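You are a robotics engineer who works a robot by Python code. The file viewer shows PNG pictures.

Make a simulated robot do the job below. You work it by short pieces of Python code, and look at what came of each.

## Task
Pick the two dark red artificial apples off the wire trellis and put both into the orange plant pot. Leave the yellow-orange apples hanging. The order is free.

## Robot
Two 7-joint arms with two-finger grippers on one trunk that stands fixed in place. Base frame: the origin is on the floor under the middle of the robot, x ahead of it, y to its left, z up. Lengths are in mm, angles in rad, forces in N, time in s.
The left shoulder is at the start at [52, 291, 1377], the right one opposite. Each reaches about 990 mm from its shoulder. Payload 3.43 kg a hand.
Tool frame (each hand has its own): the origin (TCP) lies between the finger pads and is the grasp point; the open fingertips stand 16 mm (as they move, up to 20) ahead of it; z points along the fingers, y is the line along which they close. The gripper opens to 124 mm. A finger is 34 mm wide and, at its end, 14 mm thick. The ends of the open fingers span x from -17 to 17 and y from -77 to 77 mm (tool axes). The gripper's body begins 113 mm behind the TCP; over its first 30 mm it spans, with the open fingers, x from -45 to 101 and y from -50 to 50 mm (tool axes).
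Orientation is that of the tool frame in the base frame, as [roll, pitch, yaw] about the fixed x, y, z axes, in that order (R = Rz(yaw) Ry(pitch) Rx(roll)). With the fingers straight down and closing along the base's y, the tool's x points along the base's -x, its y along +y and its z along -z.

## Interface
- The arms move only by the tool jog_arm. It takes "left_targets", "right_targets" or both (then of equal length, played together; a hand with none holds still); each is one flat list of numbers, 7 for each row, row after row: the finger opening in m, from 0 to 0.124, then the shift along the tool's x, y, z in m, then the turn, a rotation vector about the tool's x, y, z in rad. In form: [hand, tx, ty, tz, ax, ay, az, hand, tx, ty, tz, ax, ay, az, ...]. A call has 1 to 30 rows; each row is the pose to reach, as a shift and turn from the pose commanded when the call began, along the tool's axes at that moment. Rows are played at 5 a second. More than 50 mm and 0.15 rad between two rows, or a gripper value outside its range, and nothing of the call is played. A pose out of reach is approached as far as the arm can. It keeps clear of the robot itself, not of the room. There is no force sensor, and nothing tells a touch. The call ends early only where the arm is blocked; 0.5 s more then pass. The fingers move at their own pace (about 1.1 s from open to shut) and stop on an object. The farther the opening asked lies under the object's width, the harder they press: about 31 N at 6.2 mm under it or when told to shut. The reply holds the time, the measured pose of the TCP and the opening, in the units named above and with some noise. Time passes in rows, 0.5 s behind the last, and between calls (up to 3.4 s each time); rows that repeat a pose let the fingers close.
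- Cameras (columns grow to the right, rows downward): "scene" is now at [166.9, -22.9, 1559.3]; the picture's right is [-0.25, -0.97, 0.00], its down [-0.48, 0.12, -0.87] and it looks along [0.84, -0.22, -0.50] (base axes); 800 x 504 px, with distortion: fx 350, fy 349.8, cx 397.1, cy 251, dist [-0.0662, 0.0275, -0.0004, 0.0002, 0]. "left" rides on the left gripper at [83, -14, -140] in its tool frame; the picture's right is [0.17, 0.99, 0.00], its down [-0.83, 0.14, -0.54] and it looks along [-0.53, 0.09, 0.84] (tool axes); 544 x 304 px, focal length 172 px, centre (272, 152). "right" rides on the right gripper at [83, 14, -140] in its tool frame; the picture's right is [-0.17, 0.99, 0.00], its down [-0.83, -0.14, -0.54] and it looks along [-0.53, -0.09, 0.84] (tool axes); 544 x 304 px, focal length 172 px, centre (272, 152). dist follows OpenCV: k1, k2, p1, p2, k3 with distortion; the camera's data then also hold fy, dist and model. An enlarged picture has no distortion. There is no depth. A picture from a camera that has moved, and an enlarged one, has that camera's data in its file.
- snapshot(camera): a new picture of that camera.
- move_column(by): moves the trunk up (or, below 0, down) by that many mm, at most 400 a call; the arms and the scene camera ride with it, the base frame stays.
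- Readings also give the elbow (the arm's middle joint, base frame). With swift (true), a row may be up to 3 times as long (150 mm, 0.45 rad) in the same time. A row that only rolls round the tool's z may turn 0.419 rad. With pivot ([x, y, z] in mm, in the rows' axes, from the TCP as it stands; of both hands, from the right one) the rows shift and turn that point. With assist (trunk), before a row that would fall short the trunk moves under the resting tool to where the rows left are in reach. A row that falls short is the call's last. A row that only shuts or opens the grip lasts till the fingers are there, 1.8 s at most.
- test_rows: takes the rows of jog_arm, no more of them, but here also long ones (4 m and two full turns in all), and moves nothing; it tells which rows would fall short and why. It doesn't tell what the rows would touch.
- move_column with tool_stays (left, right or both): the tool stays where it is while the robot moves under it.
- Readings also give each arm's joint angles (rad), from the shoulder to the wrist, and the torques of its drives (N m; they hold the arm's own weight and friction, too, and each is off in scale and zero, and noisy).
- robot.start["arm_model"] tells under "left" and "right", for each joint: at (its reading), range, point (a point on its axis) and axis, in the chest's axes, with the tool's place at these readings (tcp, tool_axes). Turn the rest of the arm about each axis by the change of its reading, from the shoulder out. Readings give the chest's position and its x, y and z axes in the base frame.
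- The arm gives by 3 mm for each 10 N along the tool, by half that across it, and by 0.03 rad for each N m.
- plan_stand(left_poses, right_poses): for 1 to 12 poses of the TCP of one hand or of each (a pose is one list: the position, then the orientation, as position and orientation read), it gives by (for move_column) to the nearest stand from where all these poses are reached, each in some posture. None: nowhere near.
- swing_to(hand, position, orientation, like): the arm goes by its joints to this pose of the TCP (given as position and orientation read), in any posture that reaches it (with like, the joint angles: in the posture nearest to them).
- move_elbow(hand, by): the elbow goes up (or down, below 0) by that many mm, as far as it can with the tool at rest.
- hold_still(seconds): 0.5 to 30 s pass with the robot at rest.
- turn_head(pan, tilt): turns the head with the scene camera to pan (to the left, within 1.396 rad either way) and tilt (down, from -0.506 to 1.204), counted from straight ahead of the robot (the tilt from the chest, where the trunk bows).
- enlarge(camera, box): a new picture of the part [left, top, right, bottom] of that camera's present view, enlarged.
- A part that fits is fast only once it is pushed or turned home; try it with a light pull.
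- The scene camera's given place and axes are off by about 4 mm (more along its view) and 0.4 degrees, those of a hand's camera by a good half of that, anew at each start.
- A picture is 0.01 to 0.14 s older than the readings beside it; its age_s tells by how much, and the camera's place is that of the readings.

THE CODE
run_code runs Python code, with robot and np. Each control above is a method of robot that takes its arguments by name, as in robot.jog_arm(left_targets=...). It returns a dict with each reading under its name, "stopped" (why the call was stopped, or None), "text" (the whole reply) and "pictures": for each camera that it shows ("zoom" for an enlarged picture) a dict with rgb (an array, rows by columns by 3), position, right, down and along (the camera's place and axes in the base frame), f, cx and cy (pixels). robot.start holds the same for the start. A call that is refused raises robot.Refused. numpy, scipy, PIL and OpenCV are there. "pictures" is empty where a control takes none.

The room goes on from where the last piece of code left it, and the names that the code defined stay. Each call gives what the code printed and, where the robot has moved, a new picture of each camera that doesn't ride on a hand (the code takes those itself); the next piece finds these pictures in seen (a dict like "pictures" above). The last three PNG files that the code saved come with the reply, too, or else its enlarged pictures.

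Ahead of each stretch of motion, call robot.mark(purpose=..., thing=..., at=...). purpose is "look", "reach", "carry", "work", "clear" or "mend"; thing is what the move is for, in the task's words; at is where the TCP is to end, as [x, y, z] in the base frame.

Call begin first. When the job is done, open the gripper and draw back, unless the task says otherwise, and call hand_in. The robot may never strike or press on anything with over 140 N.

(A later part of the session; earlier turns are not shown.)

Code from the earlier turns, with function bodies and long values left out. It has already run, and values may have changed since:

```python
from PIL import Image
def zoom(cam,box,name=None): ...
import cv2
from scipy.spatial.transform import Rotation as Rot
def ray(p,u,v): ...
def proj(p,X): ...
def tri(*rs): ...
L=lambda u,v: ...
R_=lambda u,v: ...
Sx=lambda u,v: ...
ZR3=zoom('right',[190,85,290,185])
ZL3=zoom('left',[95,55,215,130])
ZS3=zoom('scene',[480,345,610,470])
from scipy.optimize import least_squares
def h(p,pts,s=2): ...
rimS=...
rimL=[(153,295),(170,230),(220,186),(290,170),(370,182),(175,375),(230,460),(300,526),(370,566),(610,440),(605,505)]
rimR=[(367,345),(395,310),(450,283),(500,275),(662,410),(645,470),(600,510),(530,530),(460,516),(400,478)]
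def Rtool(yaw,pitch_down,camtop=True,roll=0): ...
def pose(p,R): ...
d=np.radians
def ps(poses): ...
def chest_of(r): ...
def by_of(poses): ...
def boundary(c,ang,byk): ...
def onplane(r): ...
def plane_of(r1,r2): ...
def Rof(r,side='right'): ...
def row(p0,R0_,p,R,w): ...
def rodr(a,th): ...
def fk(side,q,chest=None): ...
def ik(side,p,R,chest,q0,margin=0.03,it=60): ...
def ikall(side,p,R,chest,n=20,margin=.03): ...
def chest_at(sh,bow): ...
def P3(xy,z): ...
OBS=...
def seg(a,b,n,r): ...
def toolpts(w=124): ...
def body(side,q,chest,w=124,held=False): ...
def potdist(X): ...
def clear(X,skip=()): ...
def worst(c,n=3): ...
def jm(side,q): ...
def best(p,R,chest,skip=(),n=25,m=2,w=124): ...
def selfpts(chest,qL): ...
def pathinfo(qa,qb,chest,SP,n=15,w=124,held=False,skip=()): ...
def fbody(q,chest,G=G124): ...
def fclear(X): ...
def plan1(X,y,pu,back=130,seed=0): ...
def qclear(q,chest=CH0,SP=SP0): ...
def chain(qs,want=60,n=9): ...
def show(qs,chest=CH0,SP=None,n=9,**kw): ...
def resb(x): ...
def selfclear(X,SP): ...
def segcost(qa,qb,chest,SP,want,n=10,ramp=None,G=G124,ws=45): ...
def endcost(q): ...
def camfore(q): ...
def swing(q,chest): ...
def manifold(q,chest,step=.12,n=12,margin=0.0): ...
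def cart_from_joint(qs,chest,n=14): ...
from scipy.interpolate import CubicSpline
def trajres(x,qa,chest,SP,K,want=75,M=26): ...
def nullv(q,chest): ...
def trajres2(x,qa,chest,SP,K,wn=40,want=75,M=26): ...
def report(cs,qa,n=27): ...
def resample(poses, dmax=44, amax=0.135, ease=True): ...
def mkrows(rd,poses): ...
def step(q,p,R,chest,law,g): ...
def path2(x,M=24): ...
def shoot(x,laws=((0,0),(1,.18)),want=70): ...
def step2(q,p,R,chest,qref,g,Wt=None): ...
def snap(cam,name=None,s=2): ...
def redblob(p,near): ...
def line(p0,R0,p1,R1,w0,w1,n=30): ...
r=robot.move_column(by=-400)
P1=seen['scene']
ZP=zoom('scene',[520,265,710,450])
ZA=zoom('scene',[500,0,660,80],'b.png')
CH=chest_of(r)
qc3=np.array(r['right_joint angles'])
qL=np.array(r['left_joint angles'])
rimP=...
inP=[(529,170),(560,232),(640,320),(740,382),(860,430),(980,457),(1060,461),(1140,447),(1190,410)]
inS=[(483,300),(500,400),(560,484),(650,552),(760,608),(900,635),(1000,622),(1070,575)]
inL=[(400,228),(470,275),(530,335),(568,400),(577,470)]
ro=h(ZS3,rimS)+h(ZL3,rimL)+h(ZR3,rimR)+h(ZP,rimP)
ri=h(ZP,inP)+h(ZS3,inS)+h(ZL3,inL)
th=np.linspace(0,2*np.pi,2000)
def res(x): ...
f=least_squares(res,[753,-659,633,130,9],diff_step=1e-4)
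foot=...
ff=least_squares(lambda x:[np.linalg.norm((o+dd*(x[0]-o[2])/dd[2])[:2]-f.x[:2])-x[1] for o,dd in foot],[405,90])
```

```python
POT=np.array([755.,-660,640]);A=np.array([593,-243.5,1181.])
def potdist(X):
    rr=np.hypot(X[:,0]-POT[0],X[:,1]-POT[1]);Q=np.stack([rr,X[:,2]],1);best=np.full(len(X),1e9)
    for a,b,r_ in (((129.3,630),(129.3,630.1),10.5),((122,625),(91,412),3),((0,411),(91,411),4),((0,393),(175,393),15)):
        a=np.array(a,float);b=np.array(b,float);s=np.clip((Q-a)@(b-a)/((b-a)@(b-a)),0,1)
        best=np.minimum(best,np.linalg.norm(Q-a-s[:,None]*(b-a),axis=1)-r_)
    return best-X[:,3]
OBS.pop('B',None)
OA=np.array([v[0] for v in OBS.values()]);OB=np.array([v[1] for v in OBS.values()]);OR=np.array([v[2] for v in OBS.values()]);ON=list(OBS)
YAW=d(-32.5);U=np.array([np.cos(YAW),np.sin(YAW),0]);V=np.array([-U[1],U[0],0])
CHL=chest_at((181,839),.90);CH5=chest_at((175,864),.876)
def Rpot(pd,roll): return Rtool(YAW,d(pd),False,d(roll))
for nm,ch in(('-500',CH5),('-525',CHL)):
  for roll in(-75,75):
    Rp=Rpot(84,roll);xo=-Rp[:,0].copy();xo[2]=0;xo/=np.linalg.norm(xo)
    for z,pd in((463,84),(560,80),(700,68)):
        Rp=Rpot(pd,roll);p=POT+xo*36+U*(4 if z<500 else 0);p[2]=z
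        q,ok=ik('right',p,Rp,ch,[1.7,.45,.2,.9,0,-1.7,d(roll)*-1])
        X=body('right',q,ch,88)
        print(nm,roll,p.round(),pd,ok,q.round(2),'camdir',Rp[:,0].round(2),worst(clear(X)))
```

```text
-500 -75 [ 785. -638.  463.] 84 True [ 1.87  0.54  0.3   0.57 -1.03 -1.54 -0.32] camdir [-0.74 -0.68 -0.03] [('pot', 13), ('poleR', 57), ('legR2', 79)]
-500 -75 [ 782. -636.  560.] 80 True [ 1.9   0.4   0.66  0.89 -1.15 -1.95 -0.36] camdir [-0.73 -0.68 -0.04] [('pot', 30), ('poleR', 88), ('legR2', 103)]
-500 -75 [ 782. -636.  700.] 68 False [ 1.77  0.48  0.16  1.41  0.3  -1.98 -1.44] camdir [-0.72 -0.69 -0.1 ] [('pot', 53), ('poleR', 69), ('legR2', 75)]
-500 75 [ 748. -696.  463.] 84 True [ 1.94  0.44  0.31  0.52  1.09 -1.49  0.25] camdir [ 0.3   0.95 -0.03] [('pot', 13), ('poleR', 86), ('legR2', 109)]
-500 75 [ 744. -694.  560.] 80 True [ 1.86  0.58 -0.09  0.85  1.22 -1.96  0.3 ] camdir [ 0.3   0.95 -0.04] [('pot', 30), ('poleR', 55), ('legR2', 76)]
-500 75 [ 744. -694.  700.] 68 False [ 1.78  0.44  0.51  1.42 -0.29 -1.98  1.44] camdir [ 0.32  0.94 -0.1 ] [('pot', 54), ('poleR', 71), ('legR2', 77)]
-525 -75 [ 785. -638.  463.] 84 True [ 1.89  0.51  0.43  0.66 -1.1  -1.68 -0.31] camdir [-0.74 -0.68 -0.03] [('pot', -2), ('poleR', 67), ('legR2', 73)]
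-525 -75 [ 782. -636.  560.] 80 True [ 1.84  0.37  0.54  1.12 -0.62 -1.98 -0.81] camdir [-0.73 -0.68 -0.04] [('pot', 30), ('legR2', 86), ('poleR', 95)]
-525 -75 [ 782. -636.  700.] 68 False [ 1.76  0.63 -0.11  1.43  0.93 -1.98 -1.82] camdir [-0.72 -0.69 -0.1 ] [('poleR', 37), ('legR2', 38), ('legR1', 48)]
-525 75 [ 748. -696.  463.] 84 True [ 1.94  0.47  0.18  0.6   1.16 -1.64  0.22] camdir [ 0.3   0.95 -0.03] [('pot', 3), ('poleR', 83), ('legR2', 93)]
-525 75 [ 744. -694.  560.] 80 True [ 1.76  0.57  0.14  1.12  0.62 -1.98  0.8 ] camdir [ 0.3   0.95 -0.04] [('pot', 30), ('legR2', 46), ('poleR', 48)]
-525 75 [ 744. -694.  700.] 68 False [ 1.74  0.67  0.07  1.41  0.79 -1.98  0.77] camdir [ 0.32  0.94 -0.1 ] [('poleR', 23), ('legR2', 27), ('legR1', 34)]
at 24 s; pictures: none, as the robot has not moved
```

```python
def spl(keys,n=90,w=.066):
    # keys: list of (p,R); smooth curve through them
    c=[0]
    for (p1,R1),(p2,R2) in zip(keys[:-1],keys[1:]):
        c.append(c[-1]+max(np.linalg.norm(p2-p1)/44,np.linalg.norm(Rot.from_matrix(R1.T@R2).as_rotvec())/.135))
    from scipy.interpolate import PchipInterpolator
    from scipy.spatial.transform import RotationSpline
    cp=CubicSpline(c,[k_[0] for k_ in keys],bc_type='natural');cr=RotationSpline(c,Rot.from_matrix([k_[1] for k_ in keys]))
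    return [(cp(s),cr(s).as_matrix(),w) for s in np.linspace(0,c[-1],n)]
def simulate(q,PSx,chest,SP,laws=((0,0),(1,.18),(2,.5)),w=80,held=True,verbose=True,skip=()):
    Qs=[q.copy() for _ in laws]
    for p,R,ww in PSx:
        s=''
        for i,lw in enumerate(laws):
            Qs[i]=step(Qs[i],p,R,chest,*lw);X=body('right',Qs[i],chest,w,held);c=clear(X,skip);pt=c.pop('pot');c['self']=selfclear(X,SP);wv=worst(c,1)[0]
            s+=' %s %d jm%.2f|'%(wv[0],wv[1],jm('right',Qs[i]))
        if verbose:print(p.round(),Qs[1].round(2),'pot',int(pt),s)
    return Qs
def potkeys(roll,off=36):
    Rp=Rpot(84,roll);xo=-Rp[:,0].copy();xo[2]=0;xo/=np.linalg.norm(xo);c=POT+xo*off
    K_=[]
    for z,pd,du in((742,52,-5),(642,52,-5),(590,64,8),(530,74,8),(464,82,4)):
        p=c+U*du;p[2]=z;K_.append((p,Rpot(pd,roll)))
    return K_
SP4=selfpts(CH,qL);SP5=selfpts(CH5,qL)
pn=np.array(r['right_position']);Rn=Rof(r)
for roll in(-75,75):
    K_=potkeys(roll);print('roll',roll)
    midk=(np.array([820,-330,745.]),Rtool(d(-8),d(12),False,d(roll*.4)))
    PSa=resample(spl([(pn,Rn),midk,K_[0]]));Qs=simulate(qc3,PSa,CH,SP4)
    q=Qs[1]
    for s in np.linspace(0,1,6)[1:]:
        ch=chest_at((150.6+24.4*s,964-100*s),.776+.1*s);q=step(q,K_[0][0]-[0,0,100*s],K_[0][1],ch,1,.1)
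    print(' trunk down');simulate(q,resample(spl(K_[1:]),dmax=30),CH5,SP5)
```

```text
roll -75
[820. -37. 742.] [ 1.09 -0.08 -0.63  1.58  0.52 -0.1  -0.08] pot 418  self 101 jm0.32| self 101 jm0.32| self 102 jm0.32|
[821. -79. 743.] [ 1.08 -0.02 -0.61  1.68  0.53 -0.23 -0.14] pot 382  legR2 97 jm0.38| legR2 97 jm0.38| legR2 94 jm0.39|
[ 823. -121.  744.] [ 1.07  0.04 -0.57  1.75  0.54 -0.35 -0.2 ] pot 346  legR2 78 jm0.44| legR2 78 jm0.44| legR2 75 jm0.45|
[ 824. -163.  744.] [ 1.07  0.09 -0.54  1.81  0.55 -0.46 -0.26] pot 313  legR2 61 jm0.49| legR2 61 jm0.49| legR2 58 jm0.51|
[ 824. -205.  744.] [ 1.08  0.15 -0.5   1.86  0.55 -0.57 -0.31] pot 280  legR2 45 jm0.55| legR2 44 jm0.55| legR2 41 jm0.56|
[ 824. -246.  745.] [ 1.09  0.21 -0.47  1.9   0.55 -0.68 -0.35] pot 241  legR2 29 jm0.61| legR2 27 jm0.61| legR2 25 jm0.61|
[ 822. -288.  745.] [ 1.1   0.28 -0.42  1.93  0.52 -0.79 -0.37] pot 205  legR2 12 jm0.58| legR2 10 jm0.58| legR2 9 jm0.58|
[ 820. -330.  745.] [ 1.11  0.36 -0.37  1.96  0.44 -0.92 -0.35] pot 172  legR2 -4 jm0.55| legR2 -7 jm0.55| legR2 -7 jm0.55|
[ 817. -372.  745.] [ 1.11  0.42 -0.27  1.98  0.24 -1.04 -0.26] pot 144  legR2 -17 jm0.54| legR2 -22 jm0.54| legR2 -20 jm0.54|
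[ 812. -413.  745.] [ 1.13  0.42 -0.08  1.97 -0.12 -1.15 -0.13] pot 119  legR2 -17 jm0.54| legR2 -23 jm0.54| legR2 -20 jm0.54|
[ 807. -455.  744.] [ 1.19  0.33  0.16  1.93 -0.52 -1.26 -0.08] pot 91  legR2 8 jm0.58| legR2 1 jm0.59| legR2 5 jm0.58|
[ 801. -494.  744.] [ 1.3   0.23  0.38  1.86 -0.83 -1.39 -0.13] pot 71  legR2 50 jm0.60| legR2 47 jm0.62| legR2 49 jm0.61|
[ 795. -534.  743.] [ 1.41  0.18  0.53  1.77 -0.99 -1.53 -0.24] pot 57  legR2 85 jm0.48| legR2 87 jm0.48| legR2 86 jm0.48|
[ 788. -573.  743.] [ 1.49  0.2   0.59  1.67 -1.01 -1.63 -0.36] pot 55  legR2 102 jm0.38| legR2 105 jm0.37| legR2 104 jm0.37|
[ 781. -613.  742.] [ 1.55  0.27  0.58  1.56 -0.99 -1.7  -0.46] pot 71  poleR 95 jm0.31| poleR 95 jm0.30| poleR 95 jm0.30|
[ 777. -633.  742.] [ 1.56  0.32  0.56  1.51 -0.94 -1.72 -0.52] pot 84  poleR 84 jm0.28| poleR 84 jm0.29| poleR 84 jm0.28|
 trunk down
[ 781. -636.  628.] [ 1.63  0.29  0.59  1.56 -0.76 -1.78 -0.72] pot 36  legR2 70 jm0.22| legR2 68 jm0.23| legR2 70 jm0.22|
[ 787. -639.  599.] [ 1.66  0.32  0.56  1.42 -0.7  -1.79 -0.75] pot 36  legR2 74 jm0.21| legR2 70 jm0.21| legR2 74 jm0.21|
[ 789. -641.  569.] [ 1.67  0.35  0.53  1.3  -0.64 -1.79 -0.78] pot 29  legR2 75 jm0.21| legR2 71 jm0.21| legR2 74 jm0.21|
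[ 789. -640.  539.] [ 1.68  0.37  0.51  1.19 -0.59 -1.78 -0.8 ] pot 23  legR2 73 jm0.22| legR2 70 jm0.23| legR2 73 jm0.22|
[ 787. -639.  509.] [ 1.69  0.39  0.48  1.08 -0.55 -1.75 -0.82] pot 13  legR2 71 jm0.26| legR2 69 jm0.25| legR2 71 jm0.26|
[ 786. -638.  479.] [ 1.7   0.41  0.45  0.98 -0.51 -1.71 -0.84] pot -2  legR2 69 jm0.30| legR2 68 jm0.29| legR2 69 jm0.30|
[ 785. -638.  464.] [ 1.71  0.42  0.43  0.91 -0.48 -1.69 -0.86] pot -10  legR2 69 jm0.33| legR2 69 jm0.32| legR2 69 jm0.33|
roll 75
[820. -38. 742.] [ 1.08 -0.1  -0.62  1.57  0.52 -0.08 -0.03] pot 421  self 97 jm0.30| self 97 jm0.30| self 99 jm0.31|
[822. -81. 743.] [ 1.05 -0.07 -0.56  1.66  0.51 -0.18  0.02] pot 387  self 102 jm0.33| self 102 jm0.33| self 105 jm0.34|
[ 823. -124.  743.] [ 1.04 -0.04 -0.5   1.74  0.5  -0.3   0.07] pot 353  legR2 100 jm0.36| legR2 100 jm0.36| legR2 94 jm0.38|
[ 824. -167.  744.] [ 1.03 -0.   -0.44  1.81  0.48 -0.42  0.14] pot 318  legR2 89 jm0.39| legR2 87 jm0.40| legR2 82 jm0.42|
[ 825. -210.  744.] [ 1.03  0.03 -0.37  1.87  0.46 -0.55  0.21] pot 279  legR2 78 jm0.42| legR2 74 jm0.43| legR2 70 jm0.45|
[ 824. -253.  745.] [ 1.04  0.07 -0.3   1.91  0.42 -0.67  0.3 ] pot 240  legR2 67 jm0.45| legR2 61 jm0.47| legR2 59 jm0.48|
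[ 822. -296.  745.] [ 1.05  0.11 -0.22  1.95  0.38 -0.79  0.4 ] pot 200  legR2 57 jm0.48| legR2 48 jm0.51| legR2 50 jm0.51|
[ 819. -339.  745.] [ 1.06  0.14 -0.14  1.97  0.33 -0.91  0.51] pot 162  legR2 51 jm0.49| legR2 38 jm0.54| legR2 43 jm0.52|
[ 814. -382.  745.] [ 1.08  0.16 -0.06  1.98  0.27 -1.01  0.61] pot 125  legR2 48 jm0.50| legR2 32 jm0.54| legR2 41 jm0.53|
[ 808. -423.  745.] [ 1.11  0.17  0.03  1.98  0.23 -1.11  0.7 ] pot 93  legR2 49 jm0.50| legR2 29 jm0.54| legR2 42 jm0.53|
[ 801. -462.  745.] [ 1.14  0.18  0.11  1.96  0.21 -1.21  0.76] pot 68  legR2 50 jm0.51| legR2 30 jm0.55| legR2 44 jm0.53|
[ 793. -499.  744.] [ 1.18  0.19  0.17  1.94  0.23 -1.3   0.8 ] pot 54  legR2 48 jm0.54| legR2 32 jm0.57| legR2 43 jm0.55|
[ 784. -535.  744.] [ 1.22  0.22  0.22  1.91  0.25 -1.38  0.84] pot 54  legR2 43 jm0.59| legR2 33 jm0.60| legR2 40 jm0.60|
[ 775. -570.  744.] [ 1.26  0.25  0.25  1.86  0.29 -1.46  0.88] pot 65  legR2 40 jm0.55| legR2 34 jm0.54| legR2 38 jm0.54|
[ 766. -604.  743.] [ 1.31  0.3   0.29  1.81  0.32 -1.54  0.92] pot 82  legR2 39 jm0.47| legR2 37 jm0.47| legR2 38 jm0.47|
[ 756. -639.  743.] [ 1.36  0.34  0.32  1.73  0.34 -1.61  0.96] pot 97  legR2 41 jm0.39| legR2 41 jm0.40| legR2 41 jm0.40|
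[ 745. -674.  742.] [ 1.41  0.39  0.36  1.64  0.36 -1.67  0.99] pot 92  poleR 46 jm0.33| legR2 47 jm0.34| legR2 47 jm0.33|
[ 740. -692.  742.] [ 1.44  0.42  0.38  1.59  0.36 -1.7   1.01] pot 84  poleR 41 jm0.30| poleR 46 jm0.31| poleR 42 jm0.31|
 trunk down
[ 744. -694.  628.] [ 1.52  0.43  0.4   1.6   0.34 -1.76  1.  ] pot 36  legR2 20 jm0.25| legR2 20 jm0.25| legR2 20 jm0.25|
[ 750. -698.  599.] [ 1.56  0.44  0.39  1.46  0.33 -1.78  1.01] pot 36  legR2 29 jm0.23| legR2 29 jm0.23| legR2 29 jm0.23|
[ 752. -699.  569.] [ 1.59  0.45  0.37  1.34  0.32 -1.78  1.02] pot 29  legR2 36 jm0.22| legR2 36 jm0.22| legR2 36 jm0.22|
[ 751. -699.  539.] [ 1.61  0.46  0.37  1.23  0.3  -1.78  1.02] pot 24  legR2 41 jm0.23| legR2 41 jm0.23| legR2 41 jm0.23|
[ 750. -698.  509.] [ 1.63  0.45  0.37  1.12  0.29 -1.75  1.03] pot 12  legR2 45 jm0.25| legR2 45 jm0.25| legR2 45 jm0.25|
[ 748. -697.  479.] [ 1.65  0.45  0.37  1.01  0.28 -1.72  1.03] pot -5  legR2 50 jm0.29| legR2 50 jm0.29| legR2 50 jm0.29|
[ 748. -696.  464.] [ 1.66  0.46  0.37  0.95  0.27 -1.7   1.04] pot -13  legR2 54 jm0.31| legR2 53 jm0.31| legR2 54 jm0.31|
at 24 s; pictures: none, as the robot has not moved
```

```python
ZW=zoom('scene',[280,330,480,504])
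t,Rt,Pp,Ax=fk('right',qc3,CH)
im=cv2.resize(ZW['rgb'].copy(),None,fx=2,fy=2,interpolation=cv2.INTER_CUBIC)
for X,rr in((Pp[4],40),(Pp[5],40),(Pp[6],40),(t-113*Rt[:,2],50)):
    uv=proj(ZW,X)[0]*2;dep=(X-ZW['position'])@ZW['along'];cv2.circle(im,tuple(int(a) for a in uv),int(2*ZW['f']*rr/dep),(255,255,0),1)
Image.fromarray(im).save('a.png')
HL=snap('left','b.png');print({k:v for k,v in HL.items() if k!='rgb'})
zoom('scene',[600,420,800,504],'c.png');
```

```text
{'position': array([ 495.3,   22.3, 1021. ]), 'right': array([-0.153,  0.986,  0.069]), 'down': array([0.976, 0.14 , 0.164]), 'along': array([ 0.152,  0.092, -0.984]), 'f': 172.4, 'cx': 272.0, 'cy': 152.0, 'age_s': 0.077}
at 24 s; pictures: a.png, b.png, c.png
```

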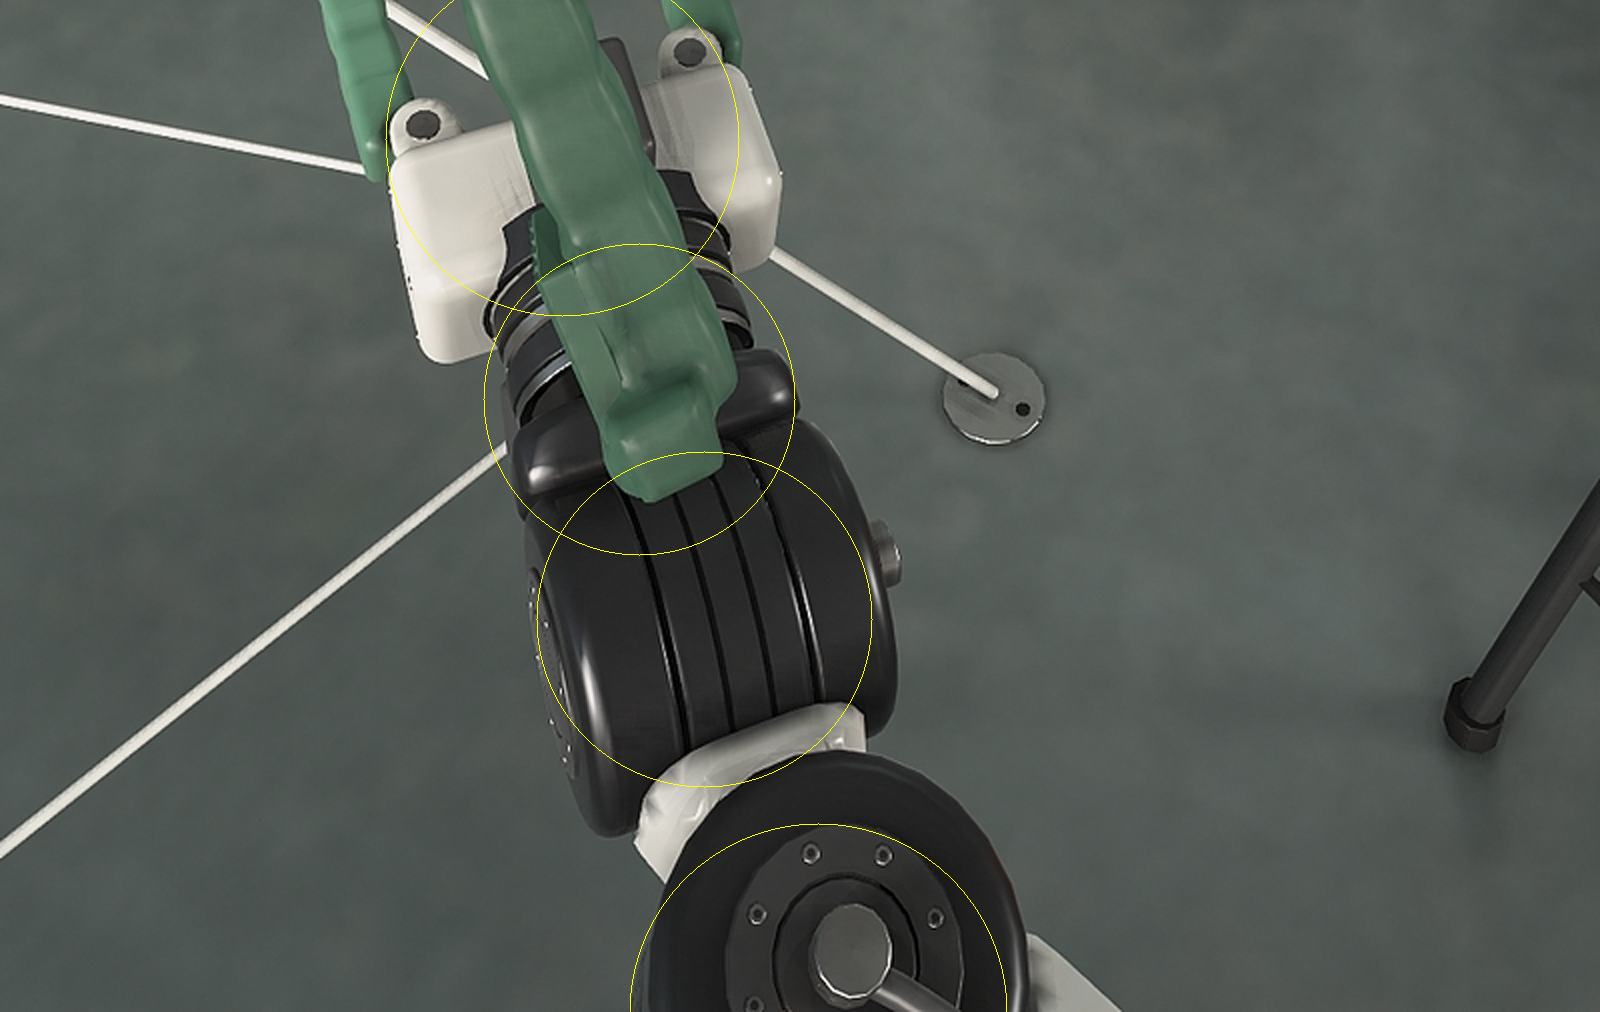

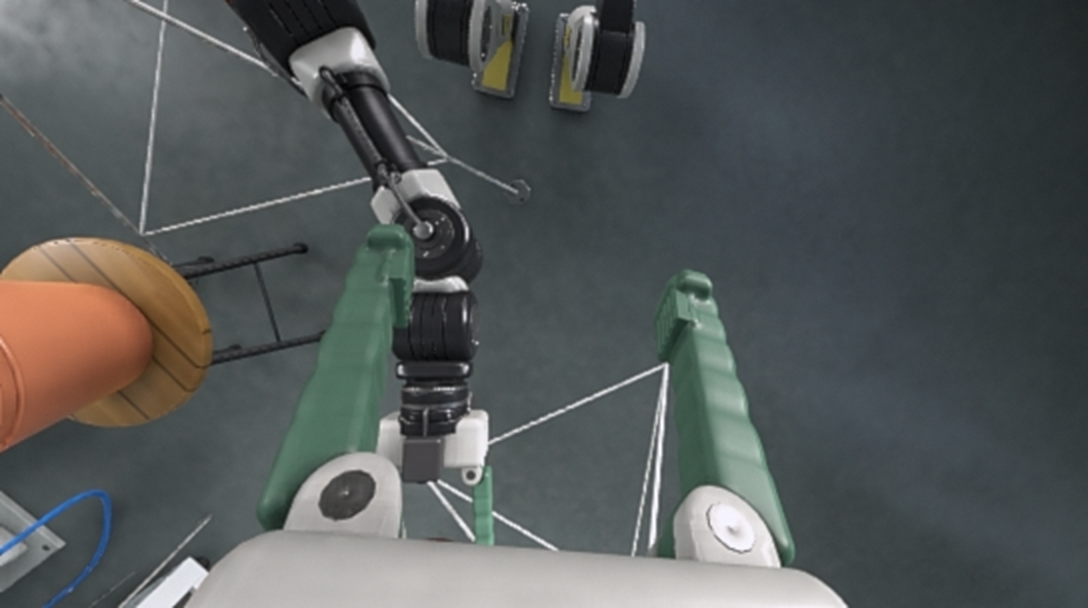

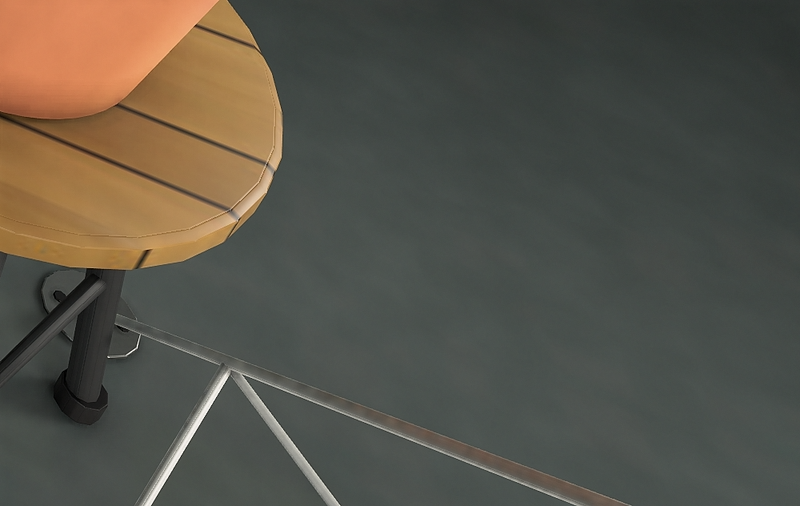

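```python
ang8=np.linspace(0,2*np.pi,10,endpoint=False)
def drum(c,ax,R,hl,rs=12):
    a=np.cross(ax,[.3,.5,.81]);a/=np.linalg.norm(a);b=np.cross(ax,a)
    ring=(R-rs)*(np.cos(ang8)[:,None]*a+np.sin(ang8)[:,None]*b)
    Pq=np.vstack([c+ring+ax*s*(hl-rs) for s in(-1,0,1)])
    return np.c_[Pq,np.full(len(Pq),rs)]
def body2(q,chest,w=88,held=True):
    t,Rt,P,Ax=fk('right',q,chest)
    parts=dict(upper=np.array(seg(P[1],P[3],8,60)),elbow=drum(P[3],Ax[3],52,58),
      fore=np.array(seg(P[3]+(P[4]-P[3])*.25,P[4]-(P[4]-P[3])*.12,7,40)),w5=drum(P[4],Ax[4],40,48),w6=drum(P[5],Ax[5],40,46),
      neck=np.array(seg(P[6],t-Rt[:,2]*150,3,40)))
    G=toolpts(w);G[:,:3]=G[:,:3]@Rt.T+t;parts['hand']=G[:-4];parts['cam']=G[-4:]
    if held:parts['apple']=np.array([np.r_[t,39]])
    return parts
def chest_by(by):
    s=(-by-400)/100;return chest_at((150.6+24.4*s,964-100*s),.776+.1*s)
for by in(-470,-485,-500):
  for roll in(-75,-40,0,40,75):
    for pd in(84,90):
        Rp=Rpot(pd,roll);xo=-Rp[:,0].copy();xo[2]=0;xo/=np.linalg.norm(xo);p=POT+xo*32;p[2]=468
        q,ok=ik('right',p,Rp,chest_by(by),[1.7,.42,.43,.9,roll/200,-1.7,roll/80])
        pr=body2(q,chest_by(by));X=np.vstack(list(pr.values()));c=clear(X,('pot',))
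        print(by,roll,pd,ok,q.round(2),{k_:int(potdist(v).min()) for k_,v in pr.items() if k_ in('fore','w5','w6','hand','cam')},worst(c,1))
```

```text
-470 -75 84 True [ 1.69  0.43  0.38  0.81 -0.37 -1.63 -0.94] {'fore': 17, 'w5': 10, 'w6': 58, 'hand': 19, 'cam': 23} [('poleR', 72)]
-470 -75 90 True [ 1.83  0.47  0.31  0.56 -0.33 -1.61 -0.97] {'fore': 34, 'w5': 32, 'w6': 62, 'hand': 19, 'cam': 34} [('poleR', 72)]
-470 -40 84 True [ 1.75  0.45  0.33  0.7  -0.19 -1.57 -0.5 ] {'fore': 24, 'w5': 20, 'w6': 69, 'hand': 19, 'cam': 20} [('poleR', 71)]
-470 -40 90 True [ 1.97  0.5   0.22  0.3  -0.13 -1.48 -0.54] {'fore': 53, 'w5': 49, 'w6': 65, 'hand': 19, 'cam': 34} [('poleR', 74)]
-470 0 84 True [ 1.78  0.47  0.32  0.64 -0.01 -1.54  0.01] {'fore': 27, 'w5': 25, 'w6': 84, 'hand': 19, 'cam': 21} [('poleR', 69)]
-470 0 90 False [ 1.98  0.52  0.22  0.26 -0.   -1.46  0.01] {'fore': 56, 'w5': 51, 'w6': 73, 'hand': 21, 'cam': 31} [('poleR', 71)]
-470 40 84 True [ 1.74  0.46  0.34  0.7   0.17 -1.58  0.52] {'fore': 24, 'w5': 20, 'w6': 69, 'hand': 19, 'cam': 27} [('poleR', 67)]
-470 40 90 True [ 1.95  0.53  0.26  0.32  0.12 -1.49  0.57] {'fore': 52, 'w5': 47, 'w6': 64, 'hand': 19, 'cam': 34} [('poleR', 67)]
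-470 75 84 True [ 1.68  0.45  0.35  0.82  0.36 -1.63  0.96] {'fore': 16, 'w5': 10, 'w6': 57, 'hand': 19, 'cam': 36} [('poleR', 67)]
-470 75 90 True [ 1.81  0.49  0.3   0.57  0.31 -1.62  1.  ] {'fore': 33, 'w5': 31, 'w6': 62, 'hand': 19, 'cam': 34} [('poleR', 67)]
-485 -75 84 True [ 1.7   0.42  0.4   0.87 -0.38 -1.68 -0.94] {'fore': 11, 'w5': 8, 'w6': 58, 'hand': 19, 'cam': 23} [('poleR', 75)]
-485 -75 90 True [ 1.82  0.46  0.34  0.64 -0.35 -1.68 -0.97] {'fore': 24, 'w5': 29, 'w6': 63, 'hand': 20, 'cam': 34} [('poleR', 74)]
-485 -40 84 True [ 1.75  0.45  0.35  0.76 -0.19 -1.63 -0.5 ] {'fore': 16, 'w5': 18, 'w6': 69, 'hand': 19, 'cam': 20} [('poleR', 73)]
-485 -40 90 True [ 1.92  0.49  0.26  0.46 -0.17 -1.58 -0.52] {'fore': 38, 'w5': 42, 'w6': 65, 'hand': 19, 'cam': 34} [('poleR', 75)]
-485 0 84 True [ 1.78  0.47  0.33  0.71 -0.01 -1.6   0.01] {'fore': 19, 'w5': 23, 'w6': 84, 'hand': 19, 'cam': 21} [('poleR', 70)]
-485 0 90 True [ 2.    0.52  0.23  0.31 -0.02 -1.51  0.02] {'fore': 50, 'w5': 51, 'w6': 70, 'hand': 19, 'cam': 34} [('poleR', 72)]
-485 40 84 True [ 1.74  0.47  0.34  0.77  0.18 -1.63  0.52] {'fore': 16, 'w5': 18, 'w6': 69, 'hand': 19, 'cam': 27} [('poleR', 68)]
-485 40 90 True [ 1.9   0.51  0.28  0.47  0.14 -1.59  0.55] {'fore': 38, 'w5': 42, 'w6': 64, 'hand': 19, 'cam': 34} [('poleR', 69)]
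-485 75 84 True [ 1.68  0.45  0.34  0.87  0.37 -1.68  0.96] {'fore': 11, 'w5': 8, 'w6': 57, 'hand': 19, 'cam': 36} [('poleR', 66)]
-485 75 90 True [ 1.8   0.49  0.29  0.65  0.33 -1.68  0.99] {'fore': 24, 'w5': 28, 'w6': 62, 'hand': 19, 'cam': 34} [('poleR', 67)]
-500 -75 84 True [ 1.71  0.41  0.42  0.92 -0.39 -1.73 -0.95] {'fore': 6, 'w5': 7, 'w6': 58, 'hand': 20, 'cam': 23} [('legR2', 73)]
-500 -75 90 True [ 1.82  0.45  0.37  0.71 -0.36 -1.73 -0.96] {'fore': 16, 'w5': 28, 'w6': 62, 'hand': 19, 'cam': 34} [('poleR', 77)]
-500 -40 84 True [ 1.76  0.44  0.36  0.82 -0.2  -1.68 -0.5 ] {'fore': 9, 'w5': 17, 'w6': 69, 'hand': 19, 'cam': 20} [('poleR', 75)]
-500 -40 90 True [ 1.9   0.49  0.29  0.56 -0.18 -1.65 -0.51] {'fore': 28, 'w5': 40, 'w6': 65, 'hand': 19, 'cam': 34} [('poleR', 76)]
-500 0 84 True [ 1.78  0.46  0.34  0.77 -0.01 -1.65  0.01] {'fore': 12, 'w5': 22, 'w6': 84, 'hand': 19, 'cam': 21} [('poleR', 72)]
-500 0 90 True [ 1.95  0.51  0.26  0.47 -0.02 -1.61  0.02] {'fore': 36, 'w5': 46, 'w6': 70, 'hand': 19, 'cam': 34} [('poleR', 73)]
-500 40 84 True [ 1.75  0.47  0.34  0.82  0.18 -1.68  0.52] {'fore': 9, 'w5': 17, 'w6': 69, 'hand': 19, 'cam': 27} [('poleR', 68)]
-500 40 90 True [ 1.89  0.51  0.28  0.57  0.15 -1.66  0.54] {'fore': 28, 'w5': 39, 'w6': 64, 'hand': 19, 'cam': 34} [('poleR', 70)]
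-500 75 84 True [ 1.69  0.46  0.32  0.92  0.37 -1.73  0.96] {'fore': 6, 'w5': 6, 'w6': 57, 'hand': 19, 'cam': 36} [('legR2', 61)]
-500 75 90 True [ 1.8   0.5   0.28  0.71  0.33 -1.74  0.98] {'fore': 16, 'w5': 27, 'w6': 62, 'hand': 20, 'cam': 34} [('poleR', 67)]
at 24 s; pictures: none, as the robot has not moved
```

```python
def potkeys(roll,off=32,xo=None):
    if xo is None:
        Rp=Rpot(90,roll);xo=-Rp[:,0].copy();xo[2]=0;xo/=np.linalg.norm(xo)
    c=POT+xo*off;K_=[]
    for z,pd,du in((742,54,0),(672,54,0),(600,67,8),(530,79,6),(466,89,0)):
        p=c+U*du;p[2]=z;K_.append((p,Rpot(pd,roll)))
    return K_
def simulate(q,PSx,chest,SP,laws=((0,0),(1,.18),(2,.5)),w=80,held=True,skip=()):
    Qs=[q.copy() for _ in laws]
    for p,R,ww in PSx:
        s='';pt=[]
        for i,lw in enumerate(laws):
            Qs[i]=step(Qs[i],p,R,chest,*lw);pr=body2(Qs[i],chest,w,held);c=clear(np.vstack(list(pr.values())),tuple(skip)+('pot',))
            pt.append(min((int(potdist(v).min()),k_) for k_,v in pr.items()))
            c['self']=selfclear(body('right',Qs[i],chest,w),SP);wv=worst(c,1)[0]
            s+=' %s %d jm%.2f|'%(wv[0],wv[1],jm('right',Qs[i]))
        print(p.round(),Qs[1].round(2),'pot',min(pt),s)
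    return Qs
K1=potkeys(-65);CH47=chest_by(-470);SP47=selfpts(CH47,qL)
midk=(np.array([880,-320,765.]),Rtool(d(-6),d(24),False,d(-28)))
PSa=resample(spl([(pn,Rn),midk,K1[0]]));Qs=simulate(qc3,PSa,CH,SP4)
q=Qs[1]
for s in np.linspace(0,1,6)[1:]:q=step(q,K1[0][0]-[0,0,70*s],K1[0][1],chest_by(-400-70*s),1,.1)
print('trunk');simulate(q,resample(spl(K1[1:]),dmax=30),CH47,SP47)
rows=mkrows(r,PSa);print(robot.test_rows(right_targets=rows)['text'])
```

```text
[826. -37. 744.] [ 1.1  -0.09 -0.63  1.58  0.51 -0.12 -0.07] pot (406, 'elbow')  self 101 jm0.32| self 101 jm0.32| self 102 jm0.32|
[838. -78. 749.] [ 1.12 -0.02 -0.58  1.67  0.49 -0.31 -0.12] pot (380, 'hand')  legR2 94 jm0.38| legR2 94 jm0.38| legR2 91 jm0.39|
[ 851. -120.  753.] [ 1.15  0.03 -0.54  1.73  0.46 -0.5  -0.16] pot (346, 'hand')  legR2 80 jm0.43| legR2 79 jm0.44| legR2 77 jm0.45|
[ 861. -162.  757.] [ 1.19  0.09 -0.49  1.77  0.43 -0.67 -0.18] pot (315, 'hand')  legR2 70 jm0.49| legR2 69 jm0.49| legR2 68 jm0.50|
[ 870. -204.  760.] [ 1.24  0.15 -0.44  1.79  0.38 -0.83 -0.19] pot (278, 'cam')  legR2 65 jm0.54| legR2 63 jm0.55| legR2 63 jm0.56|
[ 877. -247.  763.] [ 1.28  0.21 -0.39  1.79  0.29 -0.98 -0.18] pot (243, 'cam')  legR2 62 jm0.59| legR2 60 jm0.61| legR2 61 jm0.60|
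[ 880. -291.  765.] [ 1.32  0.25 -0.3   1.79  0.14 -1.1  -0.15] pot (212, 'cam')  legR2 62 jm0.62| legR2 59 jm0.65| legR2 61 jm0.63|
[ 879. -334.  765.] [ 1.34  0.25 -0.18  1.77 -0.03 -1.21 -0.14] pot (185, 'cam')  legR2 65 jm0.62| legR2 61 jm0.66| legR2 63 jm0.63|
[ 874. -377.  764.] [ 1.37  0.24 -0.04  1.75 -0.2  -1.3  -0.17] pot (164, 'cam')  legR2 71 jm0.61| legR2 67 jm0.64| legR2 70 jm0.62|
[ 865. -420.  762.] [ 1.4   0.21  0.1   1.73 -0.33 -1.39 -0.23] pot (139, 'apple')  legR2 79 jm0.59| legR2 76 jm0.61| legR2 78 jm0.60|
[ 854. -462.  760.] [ 1.43  0.2   0.22  1.7  -0.41 -1.47 -0.32] pot (109, 'apple')  legR2 87 jm0.54| legR2 87 jm0.54| legR2 87 jm0.54|
[ 840. -503.  756.] [ 1.46  0.2   0.31  1.66 -0.47 -1.54 -0.41] pot (86, 'apple')  legR2 93 jm0.46| legR2 94 jm0.46| legR2 93 jm0.46|
[ 824. -543.  753.] [ 1.49  0.22  0.38  1.63 -0.49 -1.61 -0.5 ] pot (71, 'hand')  legR2 94 jm0.40| legR2 96 jm0.40| legR2 95 jm0.40|
[ 808. -583.  749.] [ 1.51  0.26  0.43  1.58 -0.51 -1.66 -0.58] pot (64, 'hand')  legR2 91 jm0.35| legR2 93 jm0.35| legR2 92 jm0.35|
[ 791. -623.  744.] [ 1.53  0.32  0.45  1.53 -0.51 -1.7  -0.65] pot (77, 'hand')  legR2 84 jm0.31| poleR 85 jm0.31| poleR 85 jm0.31|
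[ 782. -643.  742.] [ 1.54  0.35  0.45  1.5  -0.49 -1.71 -0.69] pot (88, 'hand')  poleR 75 jm0.30| poleR 76 jm0.30| poleR 76 jm0.30|
trunk
[ 784. -644.  657.] [ 1.58  0.34  0.47  1.52 -0.41 -1.75 -0.78] pot (50, 'apple')  legR2 65 jm0.26| legR2 64 jm0.26| legR2 65 jm0.26|
[ 787. -646.  628.] [ 1.6   0.35  0.46  1.42 -0.38 -1.75 -0.8 ] pot (43, 'hand')  legR2 69 jm0.25| legR2 68 jm0.25| legR2 69 jm0.25|
[ 789. -647.  599.] [ 1.62  0.37  0.44  1.3  -0.35 -1.75 -0.81] pot (36, 'hand')  legR2 73 jm0.25| legR2 72 jm0.25| legR2 73 jm0.25|
[ 789. -647.  569.] [ 1.65  0.39  0.43  1.18 -0.33 -1.75 -0.83] pot (30, 'hand')  legR2 77 jm0.26| legR2 76 jm0.26| legR2 77 jm0.26|
[ 788. -646.  540.] [ 1.68  0.4   0.4   1.04 -0.31 -1.73 -0.84] pot (27, 'cam')  poleR 76 jm0.28| poleR 77 jm0.28| poleR 76 jm0.28|
[ 786. -645.  510.] [ 1.71  0.42  0.38  0.89 -0.28 -1.7  -0.85] pot (24, 'hand')  poleR 74 jm0.31| poleR 75 jm0.31| poleR 74 jm0.31|
[ 783. -644.  481.] [ 1.77  0.45  0.33  0.7  -0.25 -1.64 -0.87] pot (23, 'hand')  poleR 72 jm0.37| poleR 74 jm0.37| poleR 72 jm0.37|
[ 782. -643.  466.] [ 1.82  0.47  0.3   0.56 -0.23 -1.59 -0.89] pot (12, 'apple')  poleR 71 jm0.43| poleR 74 jm0.41| poleR 71 jm0.42|
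every row is in reach
at 24 s; pictures: scene
```

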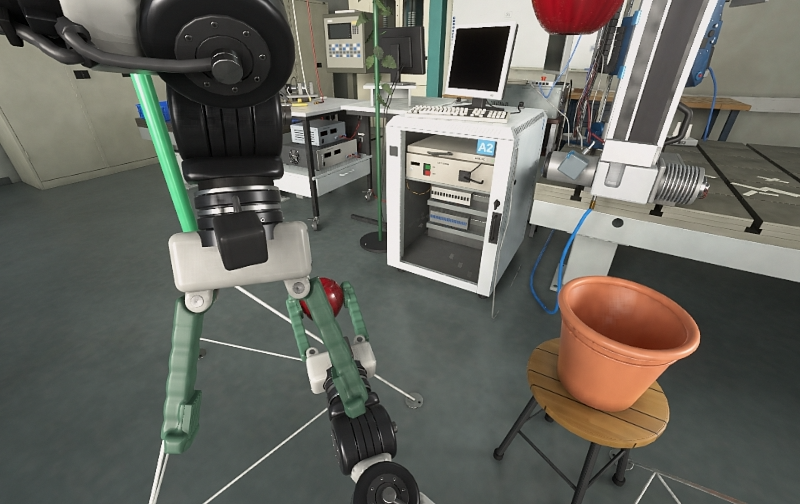

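```python
r=robot.jog_arm(right_targets=rows);print(r['text'])
HP=snap('right','a.png')
def overlay(p,name,s=2):
    im=cv2.resize(p['rgb'].copy(),None,fx=s,fy=s,interpolation=cv2.INTER_CUBIC);a=np.linspace(0,2*np.pi,60)
    for R_r,z in((129.3,640),(89,415)):
        for uv in proj(p,np.c_[POT[0]+R_r*np.cos(a),POT[1]+R_r*np.sin(a),0*a+z]):cv2.circle(im,(int((uv[0]+.5)*s),int((uv[1]+.5)*s)),2,(0,255,255),-1)
    Image.fromarray(im).save(name)
overlay(HP,'a.png')
```

```text
time: 28.2
left_position: [515.8, 37.6, 859.6]
left_orientation: [3.138, -0.408, -3.139]
left_width: 124.1
left_joint angles: [2.96, 0.051, -1.868, 1.51, -1.459, 1.031, 2.927]
left_joint torques: [22.09, 3.16, 7.18, -5.33, -0.32, 0.22, 0.24]
left_elbow: [471.9, 281.1, 1179.8]
right_position: [783.1, -642.1, 742.1]
right_orientation: [-2.556, 0.253, -2.494]
right_width: 76.3
right_joint angles: [1.529, 0.354, 0.435, 1.506, -0.421, -1.702, -0.742]
right_joint torques: [28.89, 13.39, -0.25, 7.17, 0.39, 1.09, -0.11]
right_elbow: [417.7, -435.1, 724.0]
right joints allow a turn about the tool's z of: [5.061, -2.967]
trunk travel left (down, up): [-125.0, 466.0]
chest position: [136.7, 0.5, 977.9]
chest axes: [[0.7142, 0.0, -0.7], [0.0, 1.0, 0.0], [0.7, 0.0, 0.7142]]
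head pan, tilt: [-0.253, 0.518]
at 28 s; pictures: scene, a.png
```

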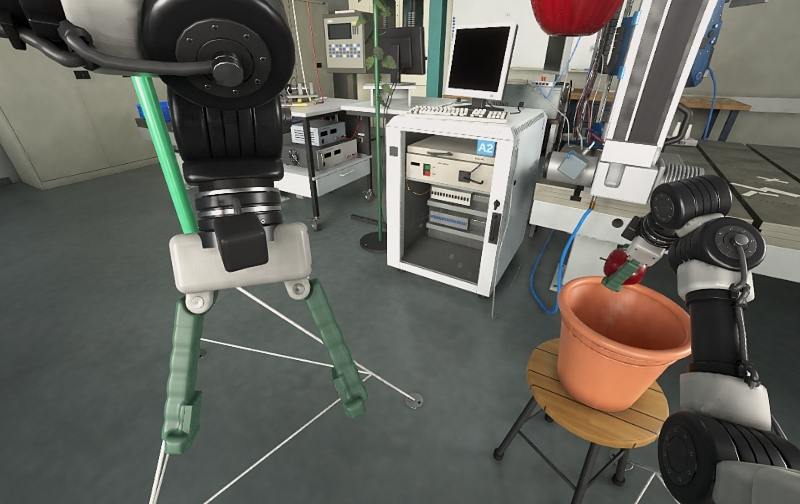

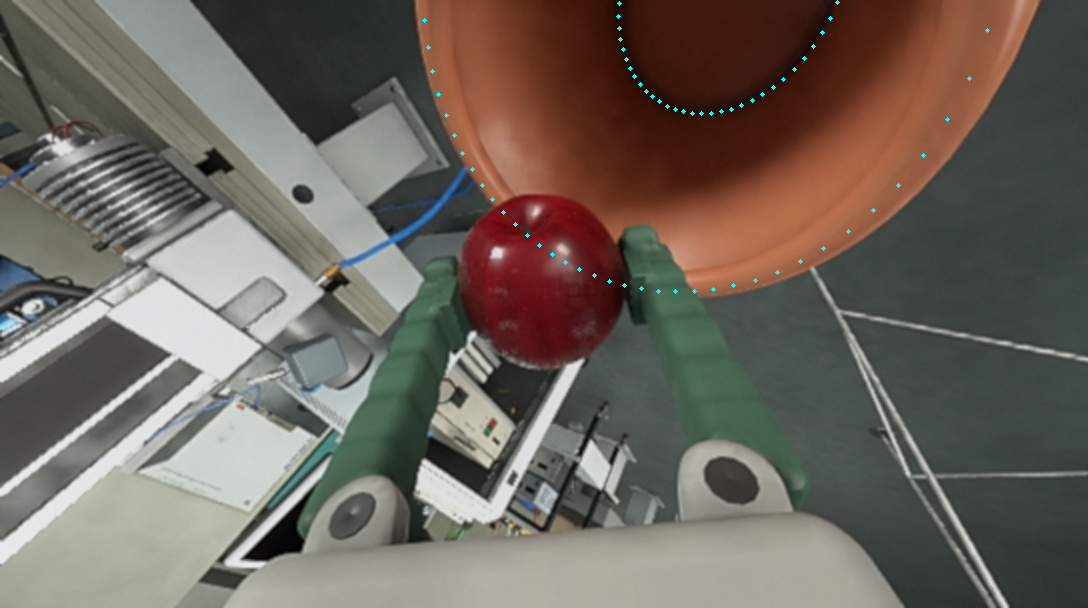

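```python
r=robot.move_column(by=-70);print(r['text'])
CH=chest_of(r);qn=np.array(r['right_joint angles']);qL=np.array(r['left_joint angles']);SP47=selfpts(CH,qL)
pn=np.array(r['right_position']);Rn=Rof(r)
K1[-1][0][2]=461
PSi=resample(spl([(pn,Rn)]+K1[2:]),dmax=28);simulate(qn,PSi,CH,SP47,w=92)
print(robot.test_rows(right_targets=mkrows(r,PSi))['text'])
```

```text
time: 29.6
left_position: [527.8, 37.3, 775.0]
left_orientation: [-3.139, -0.448, -3.142]
left_width: 124.1
left_joint angles: [2.962, 0.065, -1.845, 1.529, -1.463, 1.018, 2.944]
left_joint torques: [22.04, 2.35, 7.05, -5.13, -0.2, 0.22, 0.26]
left_elbow: [501.4, 283.9, 1093.7]
right_position: [785.0, -640.3, 674.2]
right_orientation: [-2.551, 0.247, -2.494]
right_width: 76.3
right_joint angles: [1.543, 0.337, 0.461, 1.592, -0.368, -1.747, -0.812]
right_joint torques: [28.29, 12.55, -1.02, 6.32, 0.26, 0.94, -0.17]
right_elbow: [430.4, -432.4, 640.9]
trunk travel left (down, up): [-55.0, 536.0]
chest position: [157.1, -0.4, 906.7]
chest axes: [[0.68, 0.0, -0.7332], [0.0, 1.0, 0.0], [0.7332, 0.0, 0.68]]
head pan, tilt: [-0.253, 0.518]
the left hand was carried 12.0 mm aside
[ 786. -642.  661.] [ 1.55  0.34  0.45  1.55 -0.34 -1.75 -0.82] pot (45, 'hand')  legR2 65 jm0.26| legR2 64 jm0.26| legR2 64 jm0.26|
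[ 788. -645.  634.] [ 1.56  0.35  0.45  1.46 -0.32 -1.76 -0.84] pot (42, 'hand')  legR2 68 jm0.25| legR2 67 jm0.25| legR2 68 jm0.25|
[ 789. -647.  608.] [ 1.58  0.36  0.44  1.36 -0.3  -1.76 -0.86] pot (34, 'hand')  legR2 72 jm0.24| legR2 71 jm0.24| legR2 72 jm0.24|
[ 789. -647.  581.] [ 1.6   0.38  0.43  1.25 -0.28 -1.76 -0.87] pot (28, 'hand')  legR2 75 jm0.25| legR2 74 jm0.25| legR2 75 jm0.25|
[ 788. -647.  554.] [ 1.63  0.39  0.41  1.13 -0.26 -1.75 -0.88] pot (24, 'hand')  legR2 79 jm0.25| legR2 78 jm0.25| legR2 78 jm0.25|
[ 787. -646.  528.] [ 1.66  0.41  0.39  1.01 -0.25 -1.73 -0.89] pot (21, 'hand')  poleR 77 jm0.28| poleR 78 jm0.27| poleR 77 jm0.28|
[ 785. -645.  501.] [ 1.69  0.42  0.37  0.87 -0.23 -1.7  -0.89] pot (19, 'hand')  poleR 75 jm0.31| poleR 76 jm0.31| poleR 75 jm0.31|
[ 783. -643.  474.] [ 1.74  0.44  0.34  0.71 -0.21 -1.65 -0.9 ] pot (18, 'hand')  poleR 74 jm0.37| poleR 76 jm0.36| poleR 74 jm0.37|
[ 782. -643.  461.] [ 1.78  0.46  0.31  0.6  -0.2  -1.6  -0.92] pot (7, 'apple')  poleR 74 jm0.41| poleR 76 jm0.40| poleR 74 jm0.41|
every row is in reach
at 30 s; pictures: scene
```

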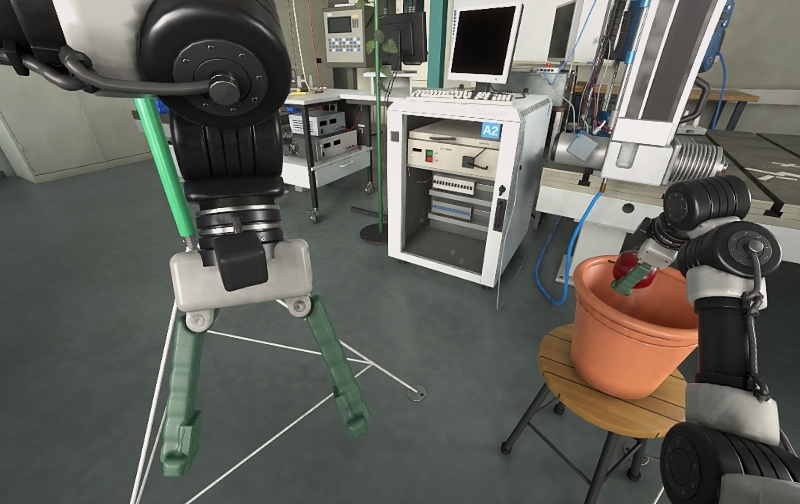

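```python
r=robot.jog_arm(right_targets=mkrows(r,PSi));print(r['text'])
HP2=snap('right');overlay(HP2,'a.png')
```

```text
time: 31.9
left_position: [528.6, 37.8, 774.3]
left_orientation: [-3.139, -0.45, -3.142]
left_width: 124.1
left_joint angles: [2.96, 0.065, -1.845, 1.529, -1.463, 1.018, 2.944]
left_joint torques: [22.4, 2.02, 7.44, -5.27, -0.34, 0.36, 0.19]
left_elbow: [505.6, 283.8, 1091.9]
right_position: [781.0, -643.3, 459.7]
right_orientation: [-3.13, 0.01, -2.577]
right_width: 76.3
right_joint angles: [1.778, 0.466, 0.323, 0.586, -0.274, -1.6, -0.848]
right_joint torques: [31.97, 11.89, 0.33, 8.63, 0.07, -0.04, -0.11]
right_elbow: [462.1, -471.6, 718.8]
right joints allow a turn about the tool's z of: [4.712, -2.443]
trunk travel left (down, up): [-55.0, 536.0]
chest position: [157.6, -0.5, 906.6]
chest axes: [[0.6796, 0.0001, -0.7336], [0.0, 1.0, 0.0001], [0.7336, -0.0001, 0.6796]]
head pan, tilt: [-0.253, 0.518]
at 32 s; pictures: scene, a.png
```

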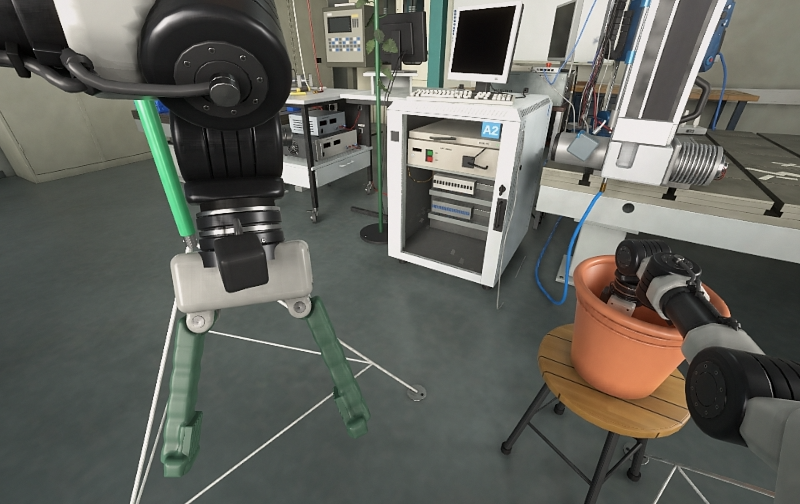

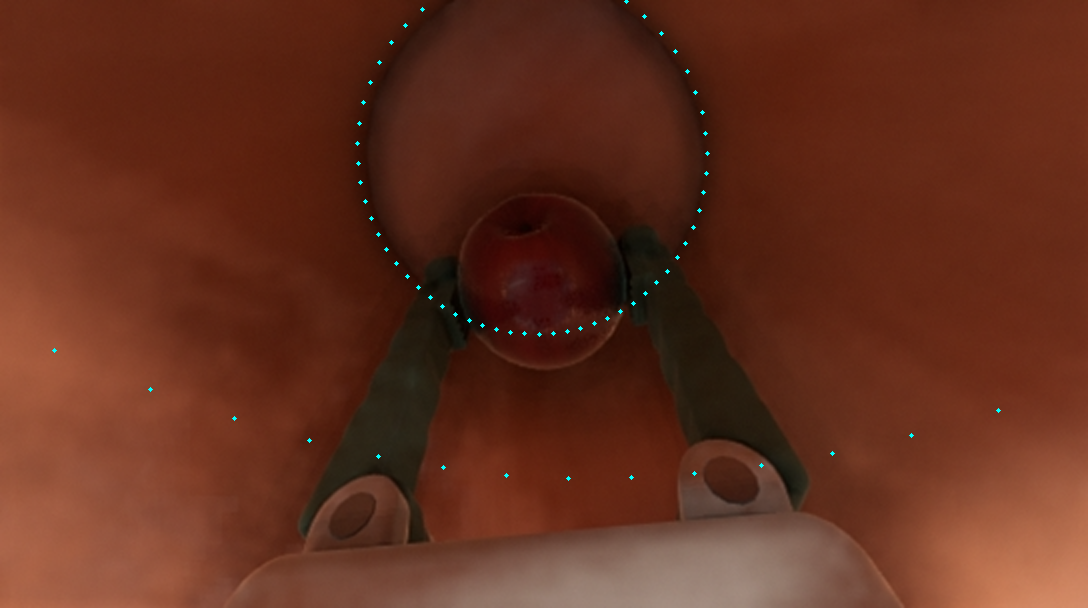

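```python
pn=np.array(r['right_position']);Rn=Rof(r);qn=np.array(r['right_joint angles']);CH=chest_of(r)
outk=[(pn,Rn),K1[3],K1[2],(K1[1][0]+[0,0,30],Rpot(52,-62))]
PSo=[(pn,Rn,.093),(pn,Rn,.093)]+resample(spl(outk,w=.093),dmax=38)
rows=mkrows(r,PSo);print(len(PSo),robot.test_rows(right_targets=rows)['text'])
robot.mark(purpose='clear',thing='dark red apple (far one) in the orange plant pot',at=[float(v) for v in outk[-1][0]])
r=robot.jog_arm(right_targets=rows);print(r['text'])
HP3=snap('right');overlay(HP3,'a.png')
```

```text
10 every row is in reach
time: 34.8
left_position: [528.6, 37.9, 774.2]
left_orientation: [-3.139, -0.45, -3.142]
left_width: 124.1
left_joint angles: [2.96, 0.065, -1.845, 1.529, -1.463, 1.018, 2.944]
left_joint torques: [22.61, 2.72, 7.71, -5.1, -0.27, 0.27, 0.22]
left_elbow: [505.6, 283.8, 1091.9]
right_position: [781.6, -642.0, 701.6]
right_orientation: [-2.539, 0.292, -2.534]
right_width: 93.2
right_joint angles: [1.576, 0.335, 0.471, 1.621, -0.374, -1.778, -0.775]
right_joint torques: [27.82, 11.98, -0.76, 6.71, 0.37, 1.22, -0.1]
right_elbow: [438.7, -429.8, 647.5]
right joints allow a turn about the tool's z of: [4.887, -2.793]
trunk travel left (down, up): [-55.0, 536.0]
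chest position: [157.5, 1.0, 906.2]
chest axes: [[0.6796, 0.0, -0.7336], [0.0, 1.0, 0.0], [0.7336, 0.0, 0.6796]]
head pan, tilt: [-0.253, 0.518]
at 35 s; pictures: scene, a.png
```

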